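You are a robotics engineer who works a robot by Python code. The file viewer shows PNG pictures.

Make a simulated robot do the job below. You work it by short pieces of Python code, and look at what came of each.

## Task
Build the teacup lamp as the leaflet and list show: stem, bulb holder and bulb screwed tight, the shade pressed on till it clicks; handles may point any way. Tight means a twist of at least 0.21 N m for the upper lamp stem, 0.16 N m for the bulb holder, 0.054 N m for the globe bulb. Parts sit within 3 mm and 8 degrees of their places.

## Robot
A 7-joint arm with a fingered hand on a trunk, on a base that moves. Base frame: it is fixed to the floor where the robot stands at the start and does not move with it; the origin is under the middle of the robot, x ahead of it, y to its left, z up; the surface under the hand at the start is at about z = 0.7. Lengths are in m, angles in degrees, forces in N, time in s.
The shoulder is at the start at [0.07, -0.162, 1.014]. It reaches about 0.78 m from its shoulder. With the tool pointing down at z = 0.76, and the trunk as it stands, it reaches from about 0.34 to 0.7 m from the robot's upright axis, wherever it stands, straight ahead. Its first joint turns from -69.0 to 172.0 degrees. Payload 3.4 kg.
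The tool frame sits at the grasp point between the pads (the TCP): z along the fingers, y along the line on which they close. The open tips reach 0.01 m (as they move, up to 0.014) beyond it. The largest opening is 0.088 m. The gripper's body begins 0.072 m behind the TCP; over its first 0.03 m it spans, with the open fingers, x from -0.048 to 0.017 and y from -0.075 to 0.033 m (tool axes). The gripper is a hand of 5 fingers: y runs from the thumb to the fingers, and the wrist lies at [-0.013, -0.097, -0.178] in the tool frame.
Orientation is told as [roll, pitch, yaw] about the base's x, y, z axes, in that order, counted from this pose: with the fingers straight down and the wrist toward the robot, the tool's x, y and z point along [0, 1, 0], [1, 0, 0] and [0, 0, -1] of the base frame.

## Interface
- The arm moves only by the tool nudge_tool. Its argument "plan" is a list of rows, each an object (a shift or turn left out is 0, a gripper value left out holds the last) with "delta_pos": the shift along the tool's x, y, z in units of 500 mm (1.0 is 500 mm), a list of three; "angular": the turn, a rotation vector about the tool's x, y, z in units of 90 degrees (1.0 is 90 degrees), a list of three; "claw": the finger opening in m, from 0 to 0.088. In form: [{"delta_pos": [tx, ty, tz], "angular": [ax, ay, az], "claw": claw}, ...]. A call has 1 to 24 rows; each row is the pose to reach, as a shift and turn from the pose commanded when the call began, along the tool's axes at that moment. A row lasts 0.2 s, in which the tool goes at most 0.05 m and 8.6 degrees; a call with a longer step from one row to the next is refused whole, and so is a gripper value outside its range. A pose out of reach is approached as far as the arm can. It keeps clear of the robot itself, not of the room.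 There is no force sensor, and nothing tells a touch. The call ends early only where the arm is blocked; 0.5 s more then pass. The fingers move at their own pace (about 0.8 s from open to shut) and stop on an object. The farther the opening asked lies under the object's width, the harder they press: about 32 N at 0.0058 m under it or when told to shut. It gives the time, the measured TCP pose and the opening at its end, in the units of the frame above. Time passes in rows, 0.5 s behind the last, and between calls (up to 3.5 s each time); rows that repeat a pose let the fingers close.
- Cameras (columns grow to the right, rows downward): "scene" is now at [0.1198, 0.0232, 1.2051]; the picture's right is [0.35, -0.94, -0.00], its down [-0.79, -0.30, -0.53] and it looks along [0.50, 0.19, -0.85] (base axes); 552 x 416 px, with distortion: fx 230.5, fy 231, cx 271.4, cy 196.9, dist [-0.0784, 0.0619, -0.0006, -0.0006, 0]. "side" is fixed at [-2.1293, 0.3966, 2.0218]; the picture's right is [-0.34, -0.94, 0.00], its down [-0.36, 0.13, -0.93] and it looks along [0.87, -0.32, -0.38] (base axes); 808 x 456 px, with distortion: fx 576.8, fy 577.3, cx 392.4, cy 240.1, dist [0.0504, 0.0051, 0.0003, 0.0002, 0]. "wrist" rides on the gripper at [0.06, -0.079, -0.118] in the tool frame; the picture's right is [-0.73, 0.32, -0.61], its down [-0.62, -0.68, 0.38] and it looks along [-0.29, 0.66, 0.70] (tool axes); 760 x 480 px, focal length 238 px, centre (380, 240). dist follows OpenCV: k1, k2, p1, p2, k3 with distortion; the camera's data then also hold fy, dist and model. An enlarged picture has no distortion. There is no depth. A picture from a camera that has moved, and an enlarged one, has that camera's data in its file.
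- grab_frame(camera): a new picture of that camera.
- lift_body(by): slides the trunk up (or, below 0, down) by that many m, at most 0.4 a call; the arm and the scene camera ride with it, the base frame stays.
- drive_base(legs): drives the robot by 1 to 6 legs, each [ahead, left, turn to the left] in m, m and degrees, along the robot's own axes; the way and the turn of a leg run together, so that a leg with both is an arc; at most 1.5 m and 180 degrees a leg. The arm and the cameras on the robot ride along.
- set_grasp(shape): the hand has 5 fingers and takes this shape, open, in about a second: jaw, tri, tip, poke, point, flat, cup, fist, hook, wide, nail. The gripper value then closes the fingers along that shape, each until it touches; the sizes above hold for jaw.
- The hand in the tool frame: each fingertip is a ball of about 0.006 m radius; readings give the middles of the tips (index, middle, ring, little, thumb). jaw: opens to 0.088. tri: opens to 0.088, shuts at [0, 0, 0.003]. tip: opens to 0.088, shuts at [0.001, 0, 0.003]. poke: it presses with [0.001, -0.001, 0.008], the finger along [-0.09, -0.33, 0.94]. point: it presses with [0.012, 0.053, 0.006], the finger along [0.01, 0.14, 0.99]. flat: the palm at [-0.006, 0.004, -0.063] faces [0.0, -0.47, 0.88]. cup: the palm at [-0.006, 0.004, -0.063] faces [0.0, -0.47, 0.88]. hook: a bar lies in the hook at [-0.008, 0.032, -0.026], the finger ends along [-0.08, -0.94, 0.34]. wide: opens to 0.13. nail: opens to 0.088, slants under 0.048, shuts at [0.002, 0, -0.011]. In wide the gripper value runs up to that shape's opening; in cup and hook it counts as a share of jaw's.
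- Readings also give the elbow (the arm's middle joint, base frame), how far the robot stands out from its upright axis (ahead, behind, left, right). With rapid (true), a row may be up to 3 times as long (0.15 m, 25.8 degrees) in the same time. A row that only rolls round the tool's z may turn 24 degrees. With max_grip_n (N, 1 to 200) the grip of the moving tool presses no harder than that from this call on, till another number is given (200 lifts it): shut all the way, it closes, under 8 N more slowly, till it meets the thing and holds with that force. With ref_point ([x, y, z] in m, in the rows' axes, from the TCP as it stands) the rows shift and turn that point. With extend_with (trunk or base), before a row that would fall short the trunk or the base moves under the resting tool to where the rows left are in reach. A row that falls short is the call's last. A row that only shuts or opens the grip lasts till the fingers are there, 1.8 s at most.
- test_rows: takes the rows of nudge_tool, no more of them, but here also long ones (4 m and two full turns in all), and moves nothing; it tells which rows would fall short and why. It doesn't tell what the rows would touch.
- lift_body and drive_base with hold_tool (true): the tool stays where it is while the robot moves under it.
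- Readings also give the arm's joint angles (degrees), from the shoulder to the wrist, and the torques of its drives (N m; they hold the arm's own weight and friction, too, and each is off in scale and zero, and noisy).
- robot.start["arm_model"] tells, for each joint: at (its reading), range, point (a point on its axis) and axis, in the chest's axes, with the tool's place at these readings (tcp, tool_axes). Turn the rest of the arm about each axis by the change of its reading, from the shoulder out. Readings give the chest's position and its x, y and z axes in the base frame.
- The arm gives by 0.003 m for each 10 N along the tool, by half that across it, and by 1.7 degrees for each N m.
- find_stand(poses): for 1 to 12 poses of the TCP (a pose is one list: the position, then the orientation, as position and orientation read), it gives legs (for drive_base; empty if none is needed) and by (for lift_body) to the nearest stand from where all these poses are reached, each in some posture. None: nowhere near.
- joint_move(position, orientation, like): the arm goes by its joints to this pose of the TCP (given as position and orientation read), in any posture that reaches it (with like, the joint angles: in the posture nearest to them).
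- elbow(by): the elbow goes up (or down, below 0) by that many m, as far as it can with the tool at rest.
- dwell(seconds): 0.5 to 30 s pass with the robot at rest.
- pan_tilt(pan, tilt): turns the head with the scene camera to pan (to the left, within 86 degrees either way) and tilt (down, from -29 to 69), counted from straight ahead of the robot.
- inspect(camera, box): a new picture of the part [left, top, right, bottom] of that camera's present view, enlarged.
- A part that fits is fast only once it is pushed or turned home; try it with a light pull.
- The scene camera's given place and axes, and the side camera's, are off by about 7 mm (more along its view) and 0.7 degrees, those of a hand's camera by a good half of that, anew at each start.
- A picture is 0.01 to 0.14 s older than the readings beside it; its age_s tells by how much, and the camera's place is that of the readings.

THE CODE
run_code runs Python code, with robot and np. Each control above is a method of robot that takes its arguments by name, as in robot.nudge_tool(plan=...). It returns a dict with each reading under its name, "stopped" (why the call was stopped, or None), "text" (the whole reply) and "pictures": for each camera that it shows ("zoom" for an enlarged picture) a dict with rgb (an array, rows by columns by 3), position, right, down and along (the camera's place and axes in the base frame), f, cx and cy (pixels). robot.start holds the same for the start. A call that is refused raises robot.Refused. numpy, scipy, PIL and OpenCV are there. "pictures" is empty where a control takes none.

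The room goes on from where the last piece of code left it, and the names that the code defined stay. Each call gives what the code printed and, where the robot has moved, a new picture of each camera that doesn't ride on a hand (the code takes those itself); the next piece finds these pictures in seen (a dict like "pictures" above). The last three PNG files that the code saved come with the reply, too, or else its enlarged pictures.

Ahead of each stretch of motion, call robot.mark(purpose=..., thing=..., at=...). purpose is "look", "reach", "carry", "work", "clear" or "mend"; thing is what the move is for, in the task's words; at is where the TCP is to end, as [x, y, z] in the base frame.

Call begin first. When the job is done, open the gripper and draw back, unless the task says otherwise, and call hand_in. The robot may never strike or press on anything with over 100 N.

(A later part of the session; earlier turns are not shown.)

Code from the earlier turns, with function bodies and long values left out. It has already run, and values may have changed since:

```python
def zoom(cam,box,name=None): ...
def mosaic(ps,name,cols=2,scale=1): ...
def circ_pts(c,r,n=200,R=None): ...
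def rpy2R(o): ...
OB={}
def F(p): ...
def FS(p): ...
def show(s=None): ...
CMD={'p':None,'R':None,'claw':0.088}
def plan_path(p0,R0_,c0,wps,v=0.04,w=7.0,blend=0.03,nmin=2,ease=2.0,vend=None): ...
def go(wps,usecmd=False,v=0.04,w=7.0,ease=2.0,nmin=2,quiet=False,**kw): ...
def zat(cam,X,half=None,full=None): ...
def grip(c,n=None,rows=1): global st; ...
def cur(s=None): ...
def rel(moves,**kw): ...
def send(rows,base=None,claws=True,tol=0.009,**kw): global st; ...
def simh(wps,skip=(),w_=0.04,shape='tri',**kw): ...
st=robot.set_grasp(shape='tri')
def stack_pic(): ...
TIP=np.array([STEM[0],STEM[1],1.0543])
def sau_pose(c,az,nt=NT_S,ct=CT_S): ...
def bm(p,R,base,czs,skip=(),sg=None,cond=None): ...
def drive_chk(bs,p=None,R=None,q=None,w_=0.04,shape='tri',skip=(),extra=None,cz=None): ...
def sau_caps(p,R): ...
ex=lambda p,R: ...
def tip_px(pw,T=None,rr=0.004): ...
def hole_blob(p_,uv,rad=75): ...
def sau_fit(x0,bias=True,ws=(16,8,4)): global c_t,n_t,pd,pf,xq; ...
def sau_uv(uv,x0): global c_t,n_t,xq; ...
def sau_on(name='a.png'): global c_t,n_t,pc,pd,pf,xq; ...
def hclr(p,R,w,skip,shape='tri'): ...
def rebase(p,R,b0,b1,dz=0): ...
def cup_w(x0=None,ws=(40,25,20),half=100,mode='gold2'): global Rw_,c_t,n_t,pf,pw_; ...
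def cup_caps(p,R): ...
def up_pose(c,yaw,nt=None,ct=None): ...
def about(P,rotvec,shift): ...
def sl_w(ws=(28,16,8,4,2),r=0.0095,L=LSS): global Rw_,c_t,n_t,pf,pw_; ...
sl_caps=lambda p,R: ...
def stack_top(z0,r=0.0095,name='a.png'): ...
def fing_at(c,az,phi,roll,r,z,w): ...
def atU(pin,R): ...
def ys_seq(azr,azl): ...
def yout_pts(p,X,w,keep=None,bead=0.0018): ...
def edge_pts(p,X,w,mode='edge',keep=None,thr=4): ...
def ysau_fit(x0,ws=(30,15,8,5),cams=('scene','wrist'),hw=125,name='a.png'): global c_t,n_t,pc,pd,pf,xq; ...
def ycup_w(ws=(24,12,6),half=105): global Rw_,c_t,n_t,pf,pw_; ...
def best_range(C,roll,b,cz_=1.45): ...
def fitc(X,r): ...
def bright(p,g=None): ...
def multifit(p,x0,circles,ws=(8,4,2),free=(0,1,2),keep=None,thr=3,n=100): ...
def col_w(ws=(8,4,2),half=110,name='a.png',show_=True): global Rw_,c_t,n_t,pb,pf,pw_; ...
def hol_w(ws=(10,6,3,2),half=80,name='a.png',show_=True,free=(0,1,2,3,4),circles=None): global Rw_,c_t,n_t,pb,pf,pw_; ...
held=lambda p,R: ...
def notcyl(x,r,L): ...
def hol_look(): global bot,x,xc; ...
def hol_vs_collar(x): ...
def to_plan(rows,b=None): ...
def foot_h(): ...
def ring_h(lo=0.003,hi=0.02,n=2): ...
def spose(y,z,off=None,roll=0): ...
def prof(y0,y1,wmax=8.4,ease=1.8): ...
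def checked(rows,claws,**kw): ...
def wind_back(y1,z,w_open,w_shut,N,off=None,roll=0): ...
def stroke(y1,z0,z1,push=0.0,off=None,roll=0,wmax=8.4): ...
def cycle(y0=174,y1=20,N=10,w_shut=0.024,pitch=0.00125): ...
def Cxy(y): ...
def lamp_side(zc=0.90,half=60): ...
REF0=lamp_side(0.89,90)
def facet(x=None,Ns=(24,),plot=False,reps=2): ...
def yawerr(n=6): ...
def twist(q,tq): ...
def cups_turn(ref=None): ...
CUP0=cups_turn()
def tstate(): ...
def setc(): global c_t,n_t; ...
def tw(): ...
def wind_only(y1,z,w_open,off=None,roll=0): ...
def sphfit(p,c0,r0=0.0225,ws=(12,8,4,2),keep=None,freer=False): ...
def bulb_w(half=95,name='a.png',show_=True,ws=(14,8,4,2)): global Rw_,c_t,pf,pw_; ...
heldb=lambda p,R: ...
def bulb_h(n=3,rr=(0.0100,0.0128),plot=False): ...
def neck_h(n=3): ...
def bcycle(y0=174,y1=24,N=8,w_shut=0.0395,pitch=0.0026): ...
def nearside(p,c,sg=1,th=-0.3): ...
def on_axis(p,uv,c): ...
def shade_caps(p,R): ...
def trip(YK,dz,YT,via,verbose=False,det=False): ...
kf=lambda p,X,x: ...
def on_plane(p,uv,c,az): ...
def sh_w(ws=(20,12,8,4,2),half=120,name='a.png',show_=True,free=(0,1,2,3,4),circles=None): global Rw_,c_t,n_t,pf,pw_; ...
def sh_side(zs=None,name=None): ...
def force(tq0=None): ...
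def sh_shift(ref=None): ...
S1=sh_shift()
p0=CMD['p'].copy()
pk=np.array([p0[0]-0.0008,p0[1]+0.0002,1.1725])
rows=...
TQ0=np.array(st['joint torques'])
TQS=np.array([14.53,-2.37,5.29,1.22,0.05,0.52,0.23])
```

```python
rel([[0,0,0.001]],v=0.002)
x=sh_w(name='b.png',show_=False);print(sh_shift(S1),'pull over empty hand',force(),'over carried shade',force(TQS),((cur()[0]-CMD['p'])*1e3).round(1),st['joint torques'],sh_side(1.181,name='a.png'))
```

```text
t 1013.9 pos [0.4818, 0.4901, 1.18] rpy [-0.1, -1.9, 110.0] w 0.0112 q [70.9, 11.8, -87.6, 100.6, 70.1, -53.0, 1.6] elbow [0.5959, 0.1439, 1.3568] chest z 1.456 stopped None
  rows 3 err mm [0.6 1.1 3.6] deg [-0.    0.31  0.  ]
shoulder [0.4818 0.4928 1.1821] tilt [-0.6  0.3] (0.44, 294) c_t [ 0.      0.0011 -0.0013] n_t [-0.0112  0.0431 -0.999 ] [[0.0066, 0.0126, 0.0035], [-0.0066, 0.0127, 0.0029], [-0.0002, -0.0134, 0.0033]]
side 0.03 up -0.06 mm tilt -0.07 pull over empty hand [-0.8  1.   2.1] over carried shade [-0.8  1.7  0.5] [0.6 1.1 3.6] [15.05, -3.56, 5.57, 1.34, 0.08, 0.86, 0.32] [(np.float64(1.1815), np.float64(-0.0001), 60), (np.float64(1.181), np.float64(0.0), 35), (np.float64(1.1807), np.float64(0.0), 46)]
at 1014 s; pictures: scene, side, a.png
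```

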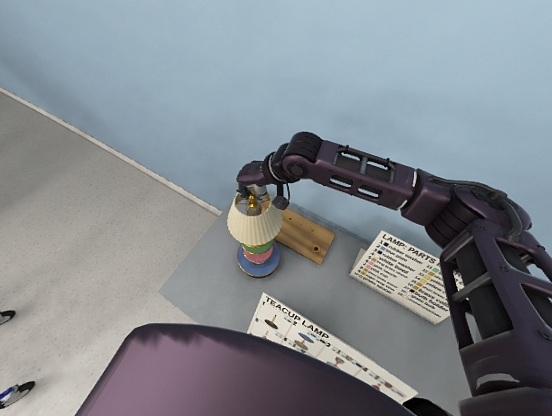

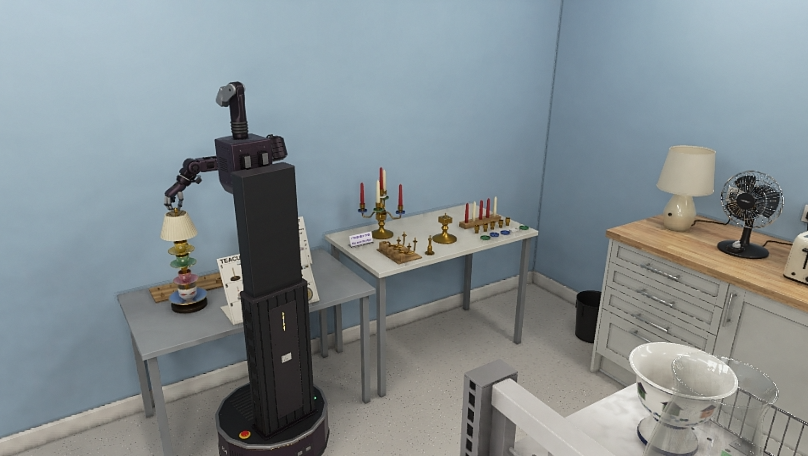

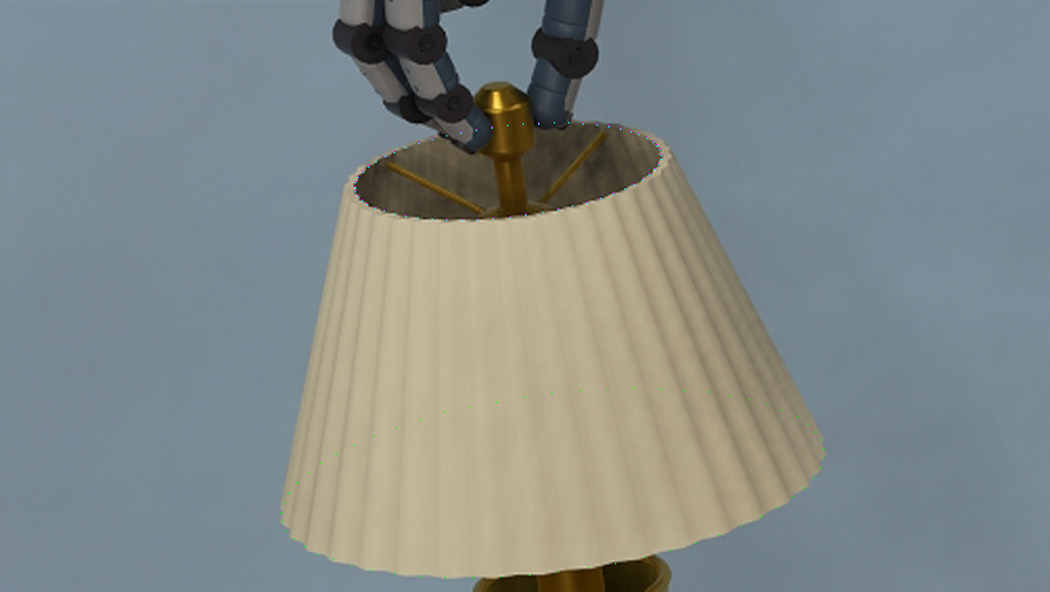

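```python
robot.mark(purpose='clear',thing='pleated shade',at=[0.55,0.30,1.20])
grip(0.034,12)
OB['shadeL']=np.vstack([circ_pts(np.array([TIP[0],TIP[1],z]),0.078+(0.0445-0.078)*(z-1.0585)/0.1,40) for z in np.linspace(1.0585,1.159,6)]+[circ_pts(np.array([TIP[0],TIP[1],z]),0.009,8) for z in (1.168,1.175,1.183)])
Re=rpy2R([0,0,104])
wps=[(CMD['p']+[0,0,0.04],None,0.05,0.02),([0.51,0.43,1.228],None,0.07),([0.55,0.30,1.20],Re,0.088)]
r=simh(wps,w_=0.05)
if r['m']>5 and r['err']<1e-3 and r['q6']>12:
    go(wps,usecmd=True)
print(sh_shift(S1),sh_side(1.181))
a=FS(zat('side',np.array([TIP[0],TIP[1],0.945]),half=110));b_=F(zat('scene',np.array([0.55,0.42,0.9]),half=90));w_=robot.grab_frame(camera='wrist')['pictures']['wrist']
mosaic([a['rgb'][:,270:540]],'a.png',cols=1,scale=2.2);mosaic([b_['rgb'],w_['rgb']],'b.png',scale=1.3)
```

```text
grip w 0.0338 tips [[0.0069, 0.0226, 0.0027], [-0.0067, 0.0228, 0.0035], [-0.0207, -0.0062, -0.0465], [-0.0311, -0.0073, -0.0524], [0.0, -0.0235, 0.0022]] stopped None
q [ 71  49 -84 124  80 -53  -8] margin 20 err 0.000 |q6|min 53 dq 7 ez 1.36 arm 0.150 shadeL hand 0.015 shadeL rows 10
t 1017.2 pos [0.5505, 0.3006, 1.2041] rpy [-0.1, -0.4, 103.9] w 0.0869 q [70.7, 49.4, -83.0, 125.2, 79.5, -53.8, -7.2] elbow [0.5929, -0.0527, 1.384] chest z 1.4553 stopped None
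  rows 10 err mm [0.2 0.5 4.1] deg [ 0.36 -0.01 -0.15]
side 0.03 up 0.01 mm tilt 0.01 [(np.float64(1.1816), np.float64(-0.0001), 60), (np.float64(1.1808), np.float64(0.0), 38), (np.float64(1.1808), np.float64(0.0), 46)]
at 1017 s; pictures: scene, side, a.png, b.png
```

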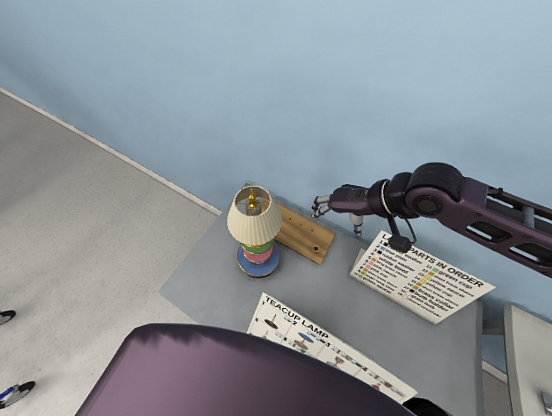

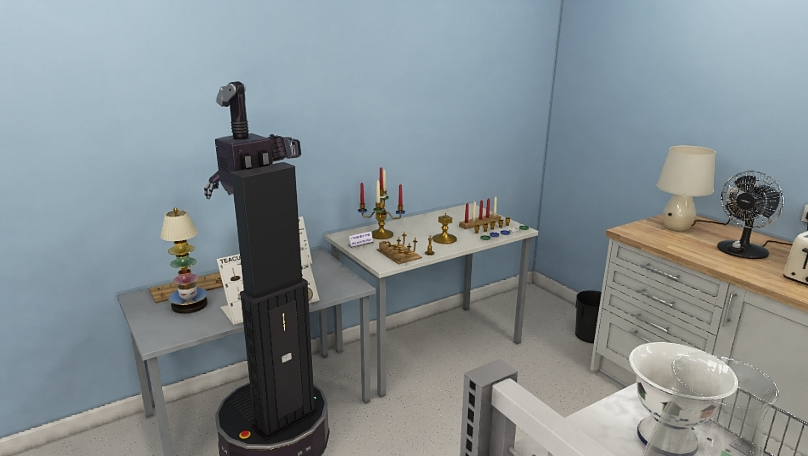

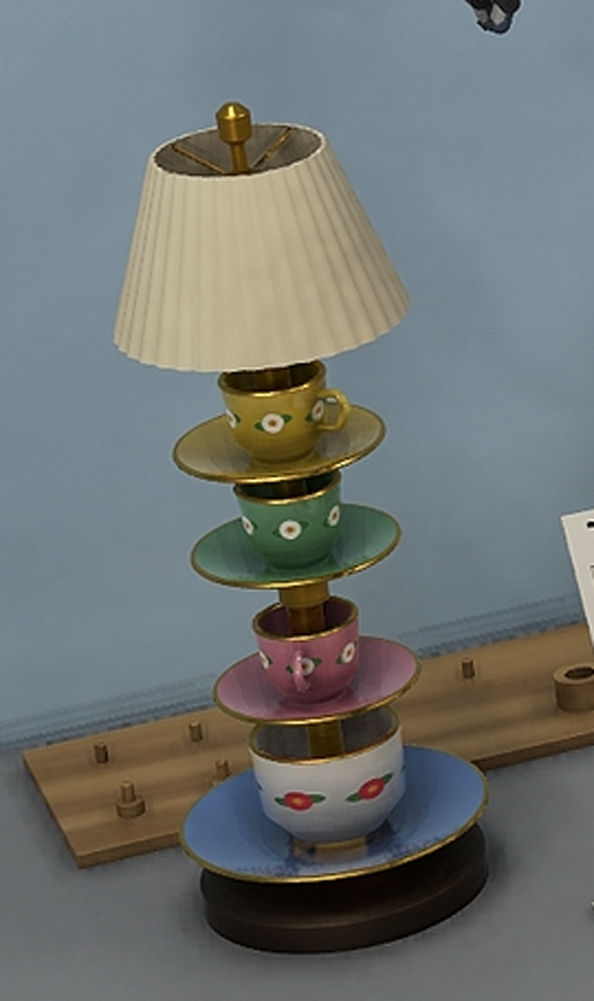

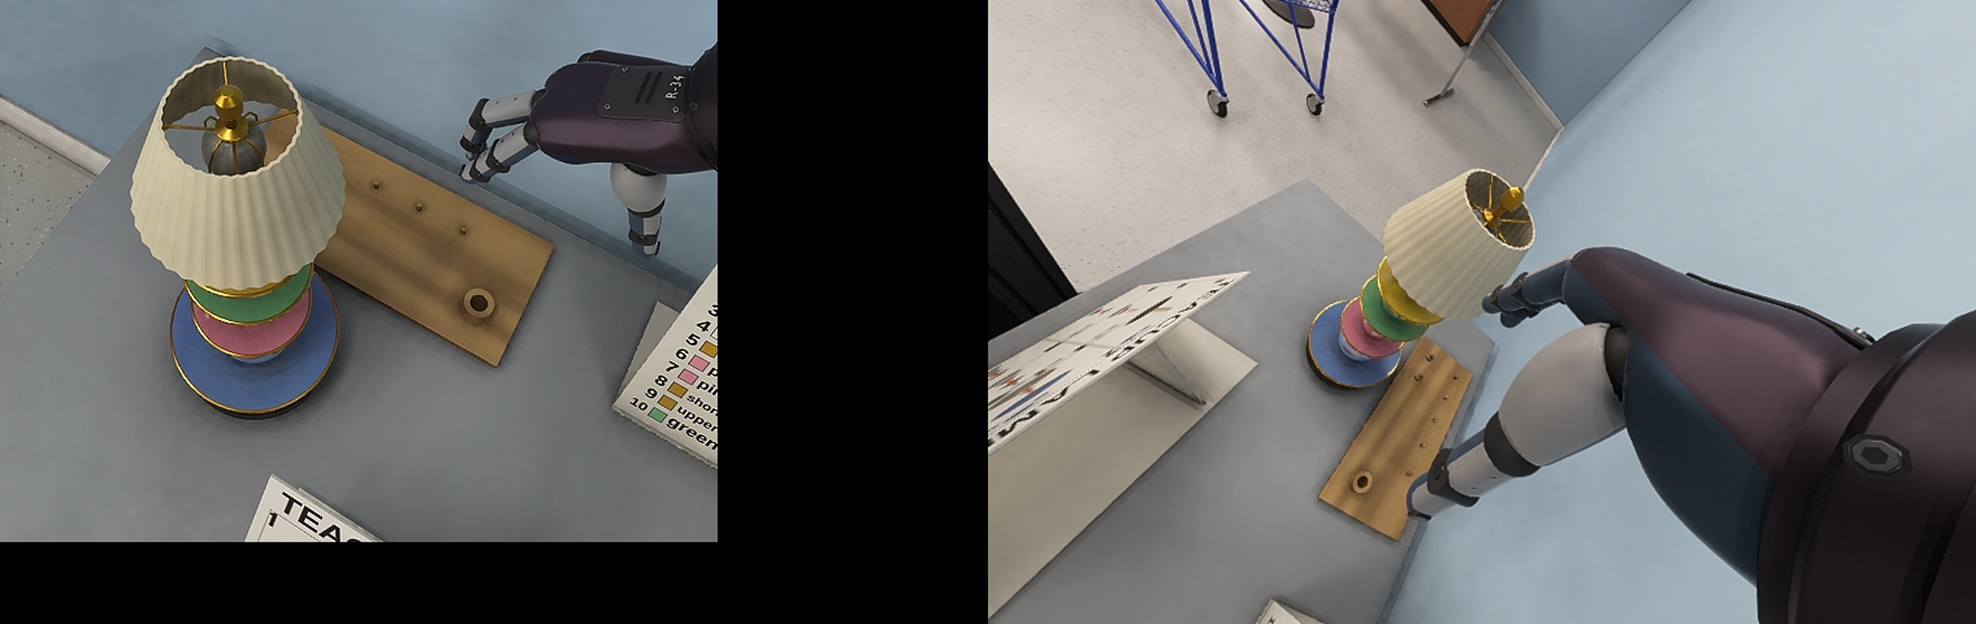

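```python
l_=zoom('scene',[345,222,505,335]);a=lamp_side(0.89,90)
A_=REF0['rgb'][150:,250:560];B_=a['rgb'][150:,250:560]
mosaic([l_['rgb']],'a.png',cols=1,scale=1.8);mosaic([A_,B_,np.clip(np.abs(A_.astype(int)-B_)*3,0,255).astype('u1')],'b.png',cols=3,scale=1.4)
cups_turn(CUP0);print(st['grip_width'])
```

```text
cups pink/green/yellow shift mm [[0.009999999776482582, -0.0], [-0.20000000298023224, -0.0], [-0.2199999988079071, 0.009999999776482582]]
0.0869
at 1017 s; pictures: a.png, b.png
```

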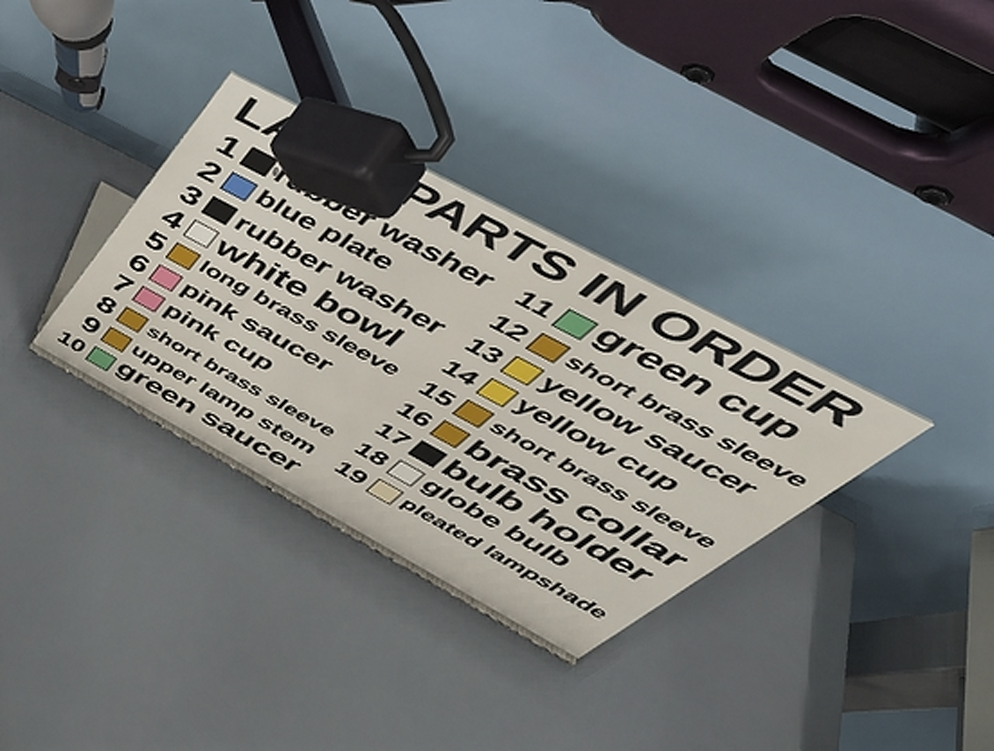

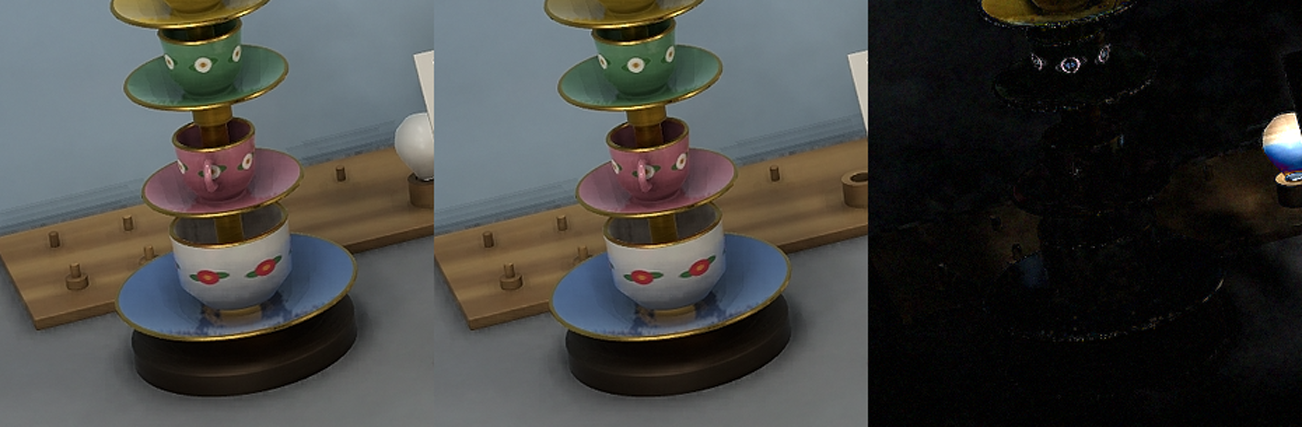

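Request:
hand_in()

```text
Handed in.
```

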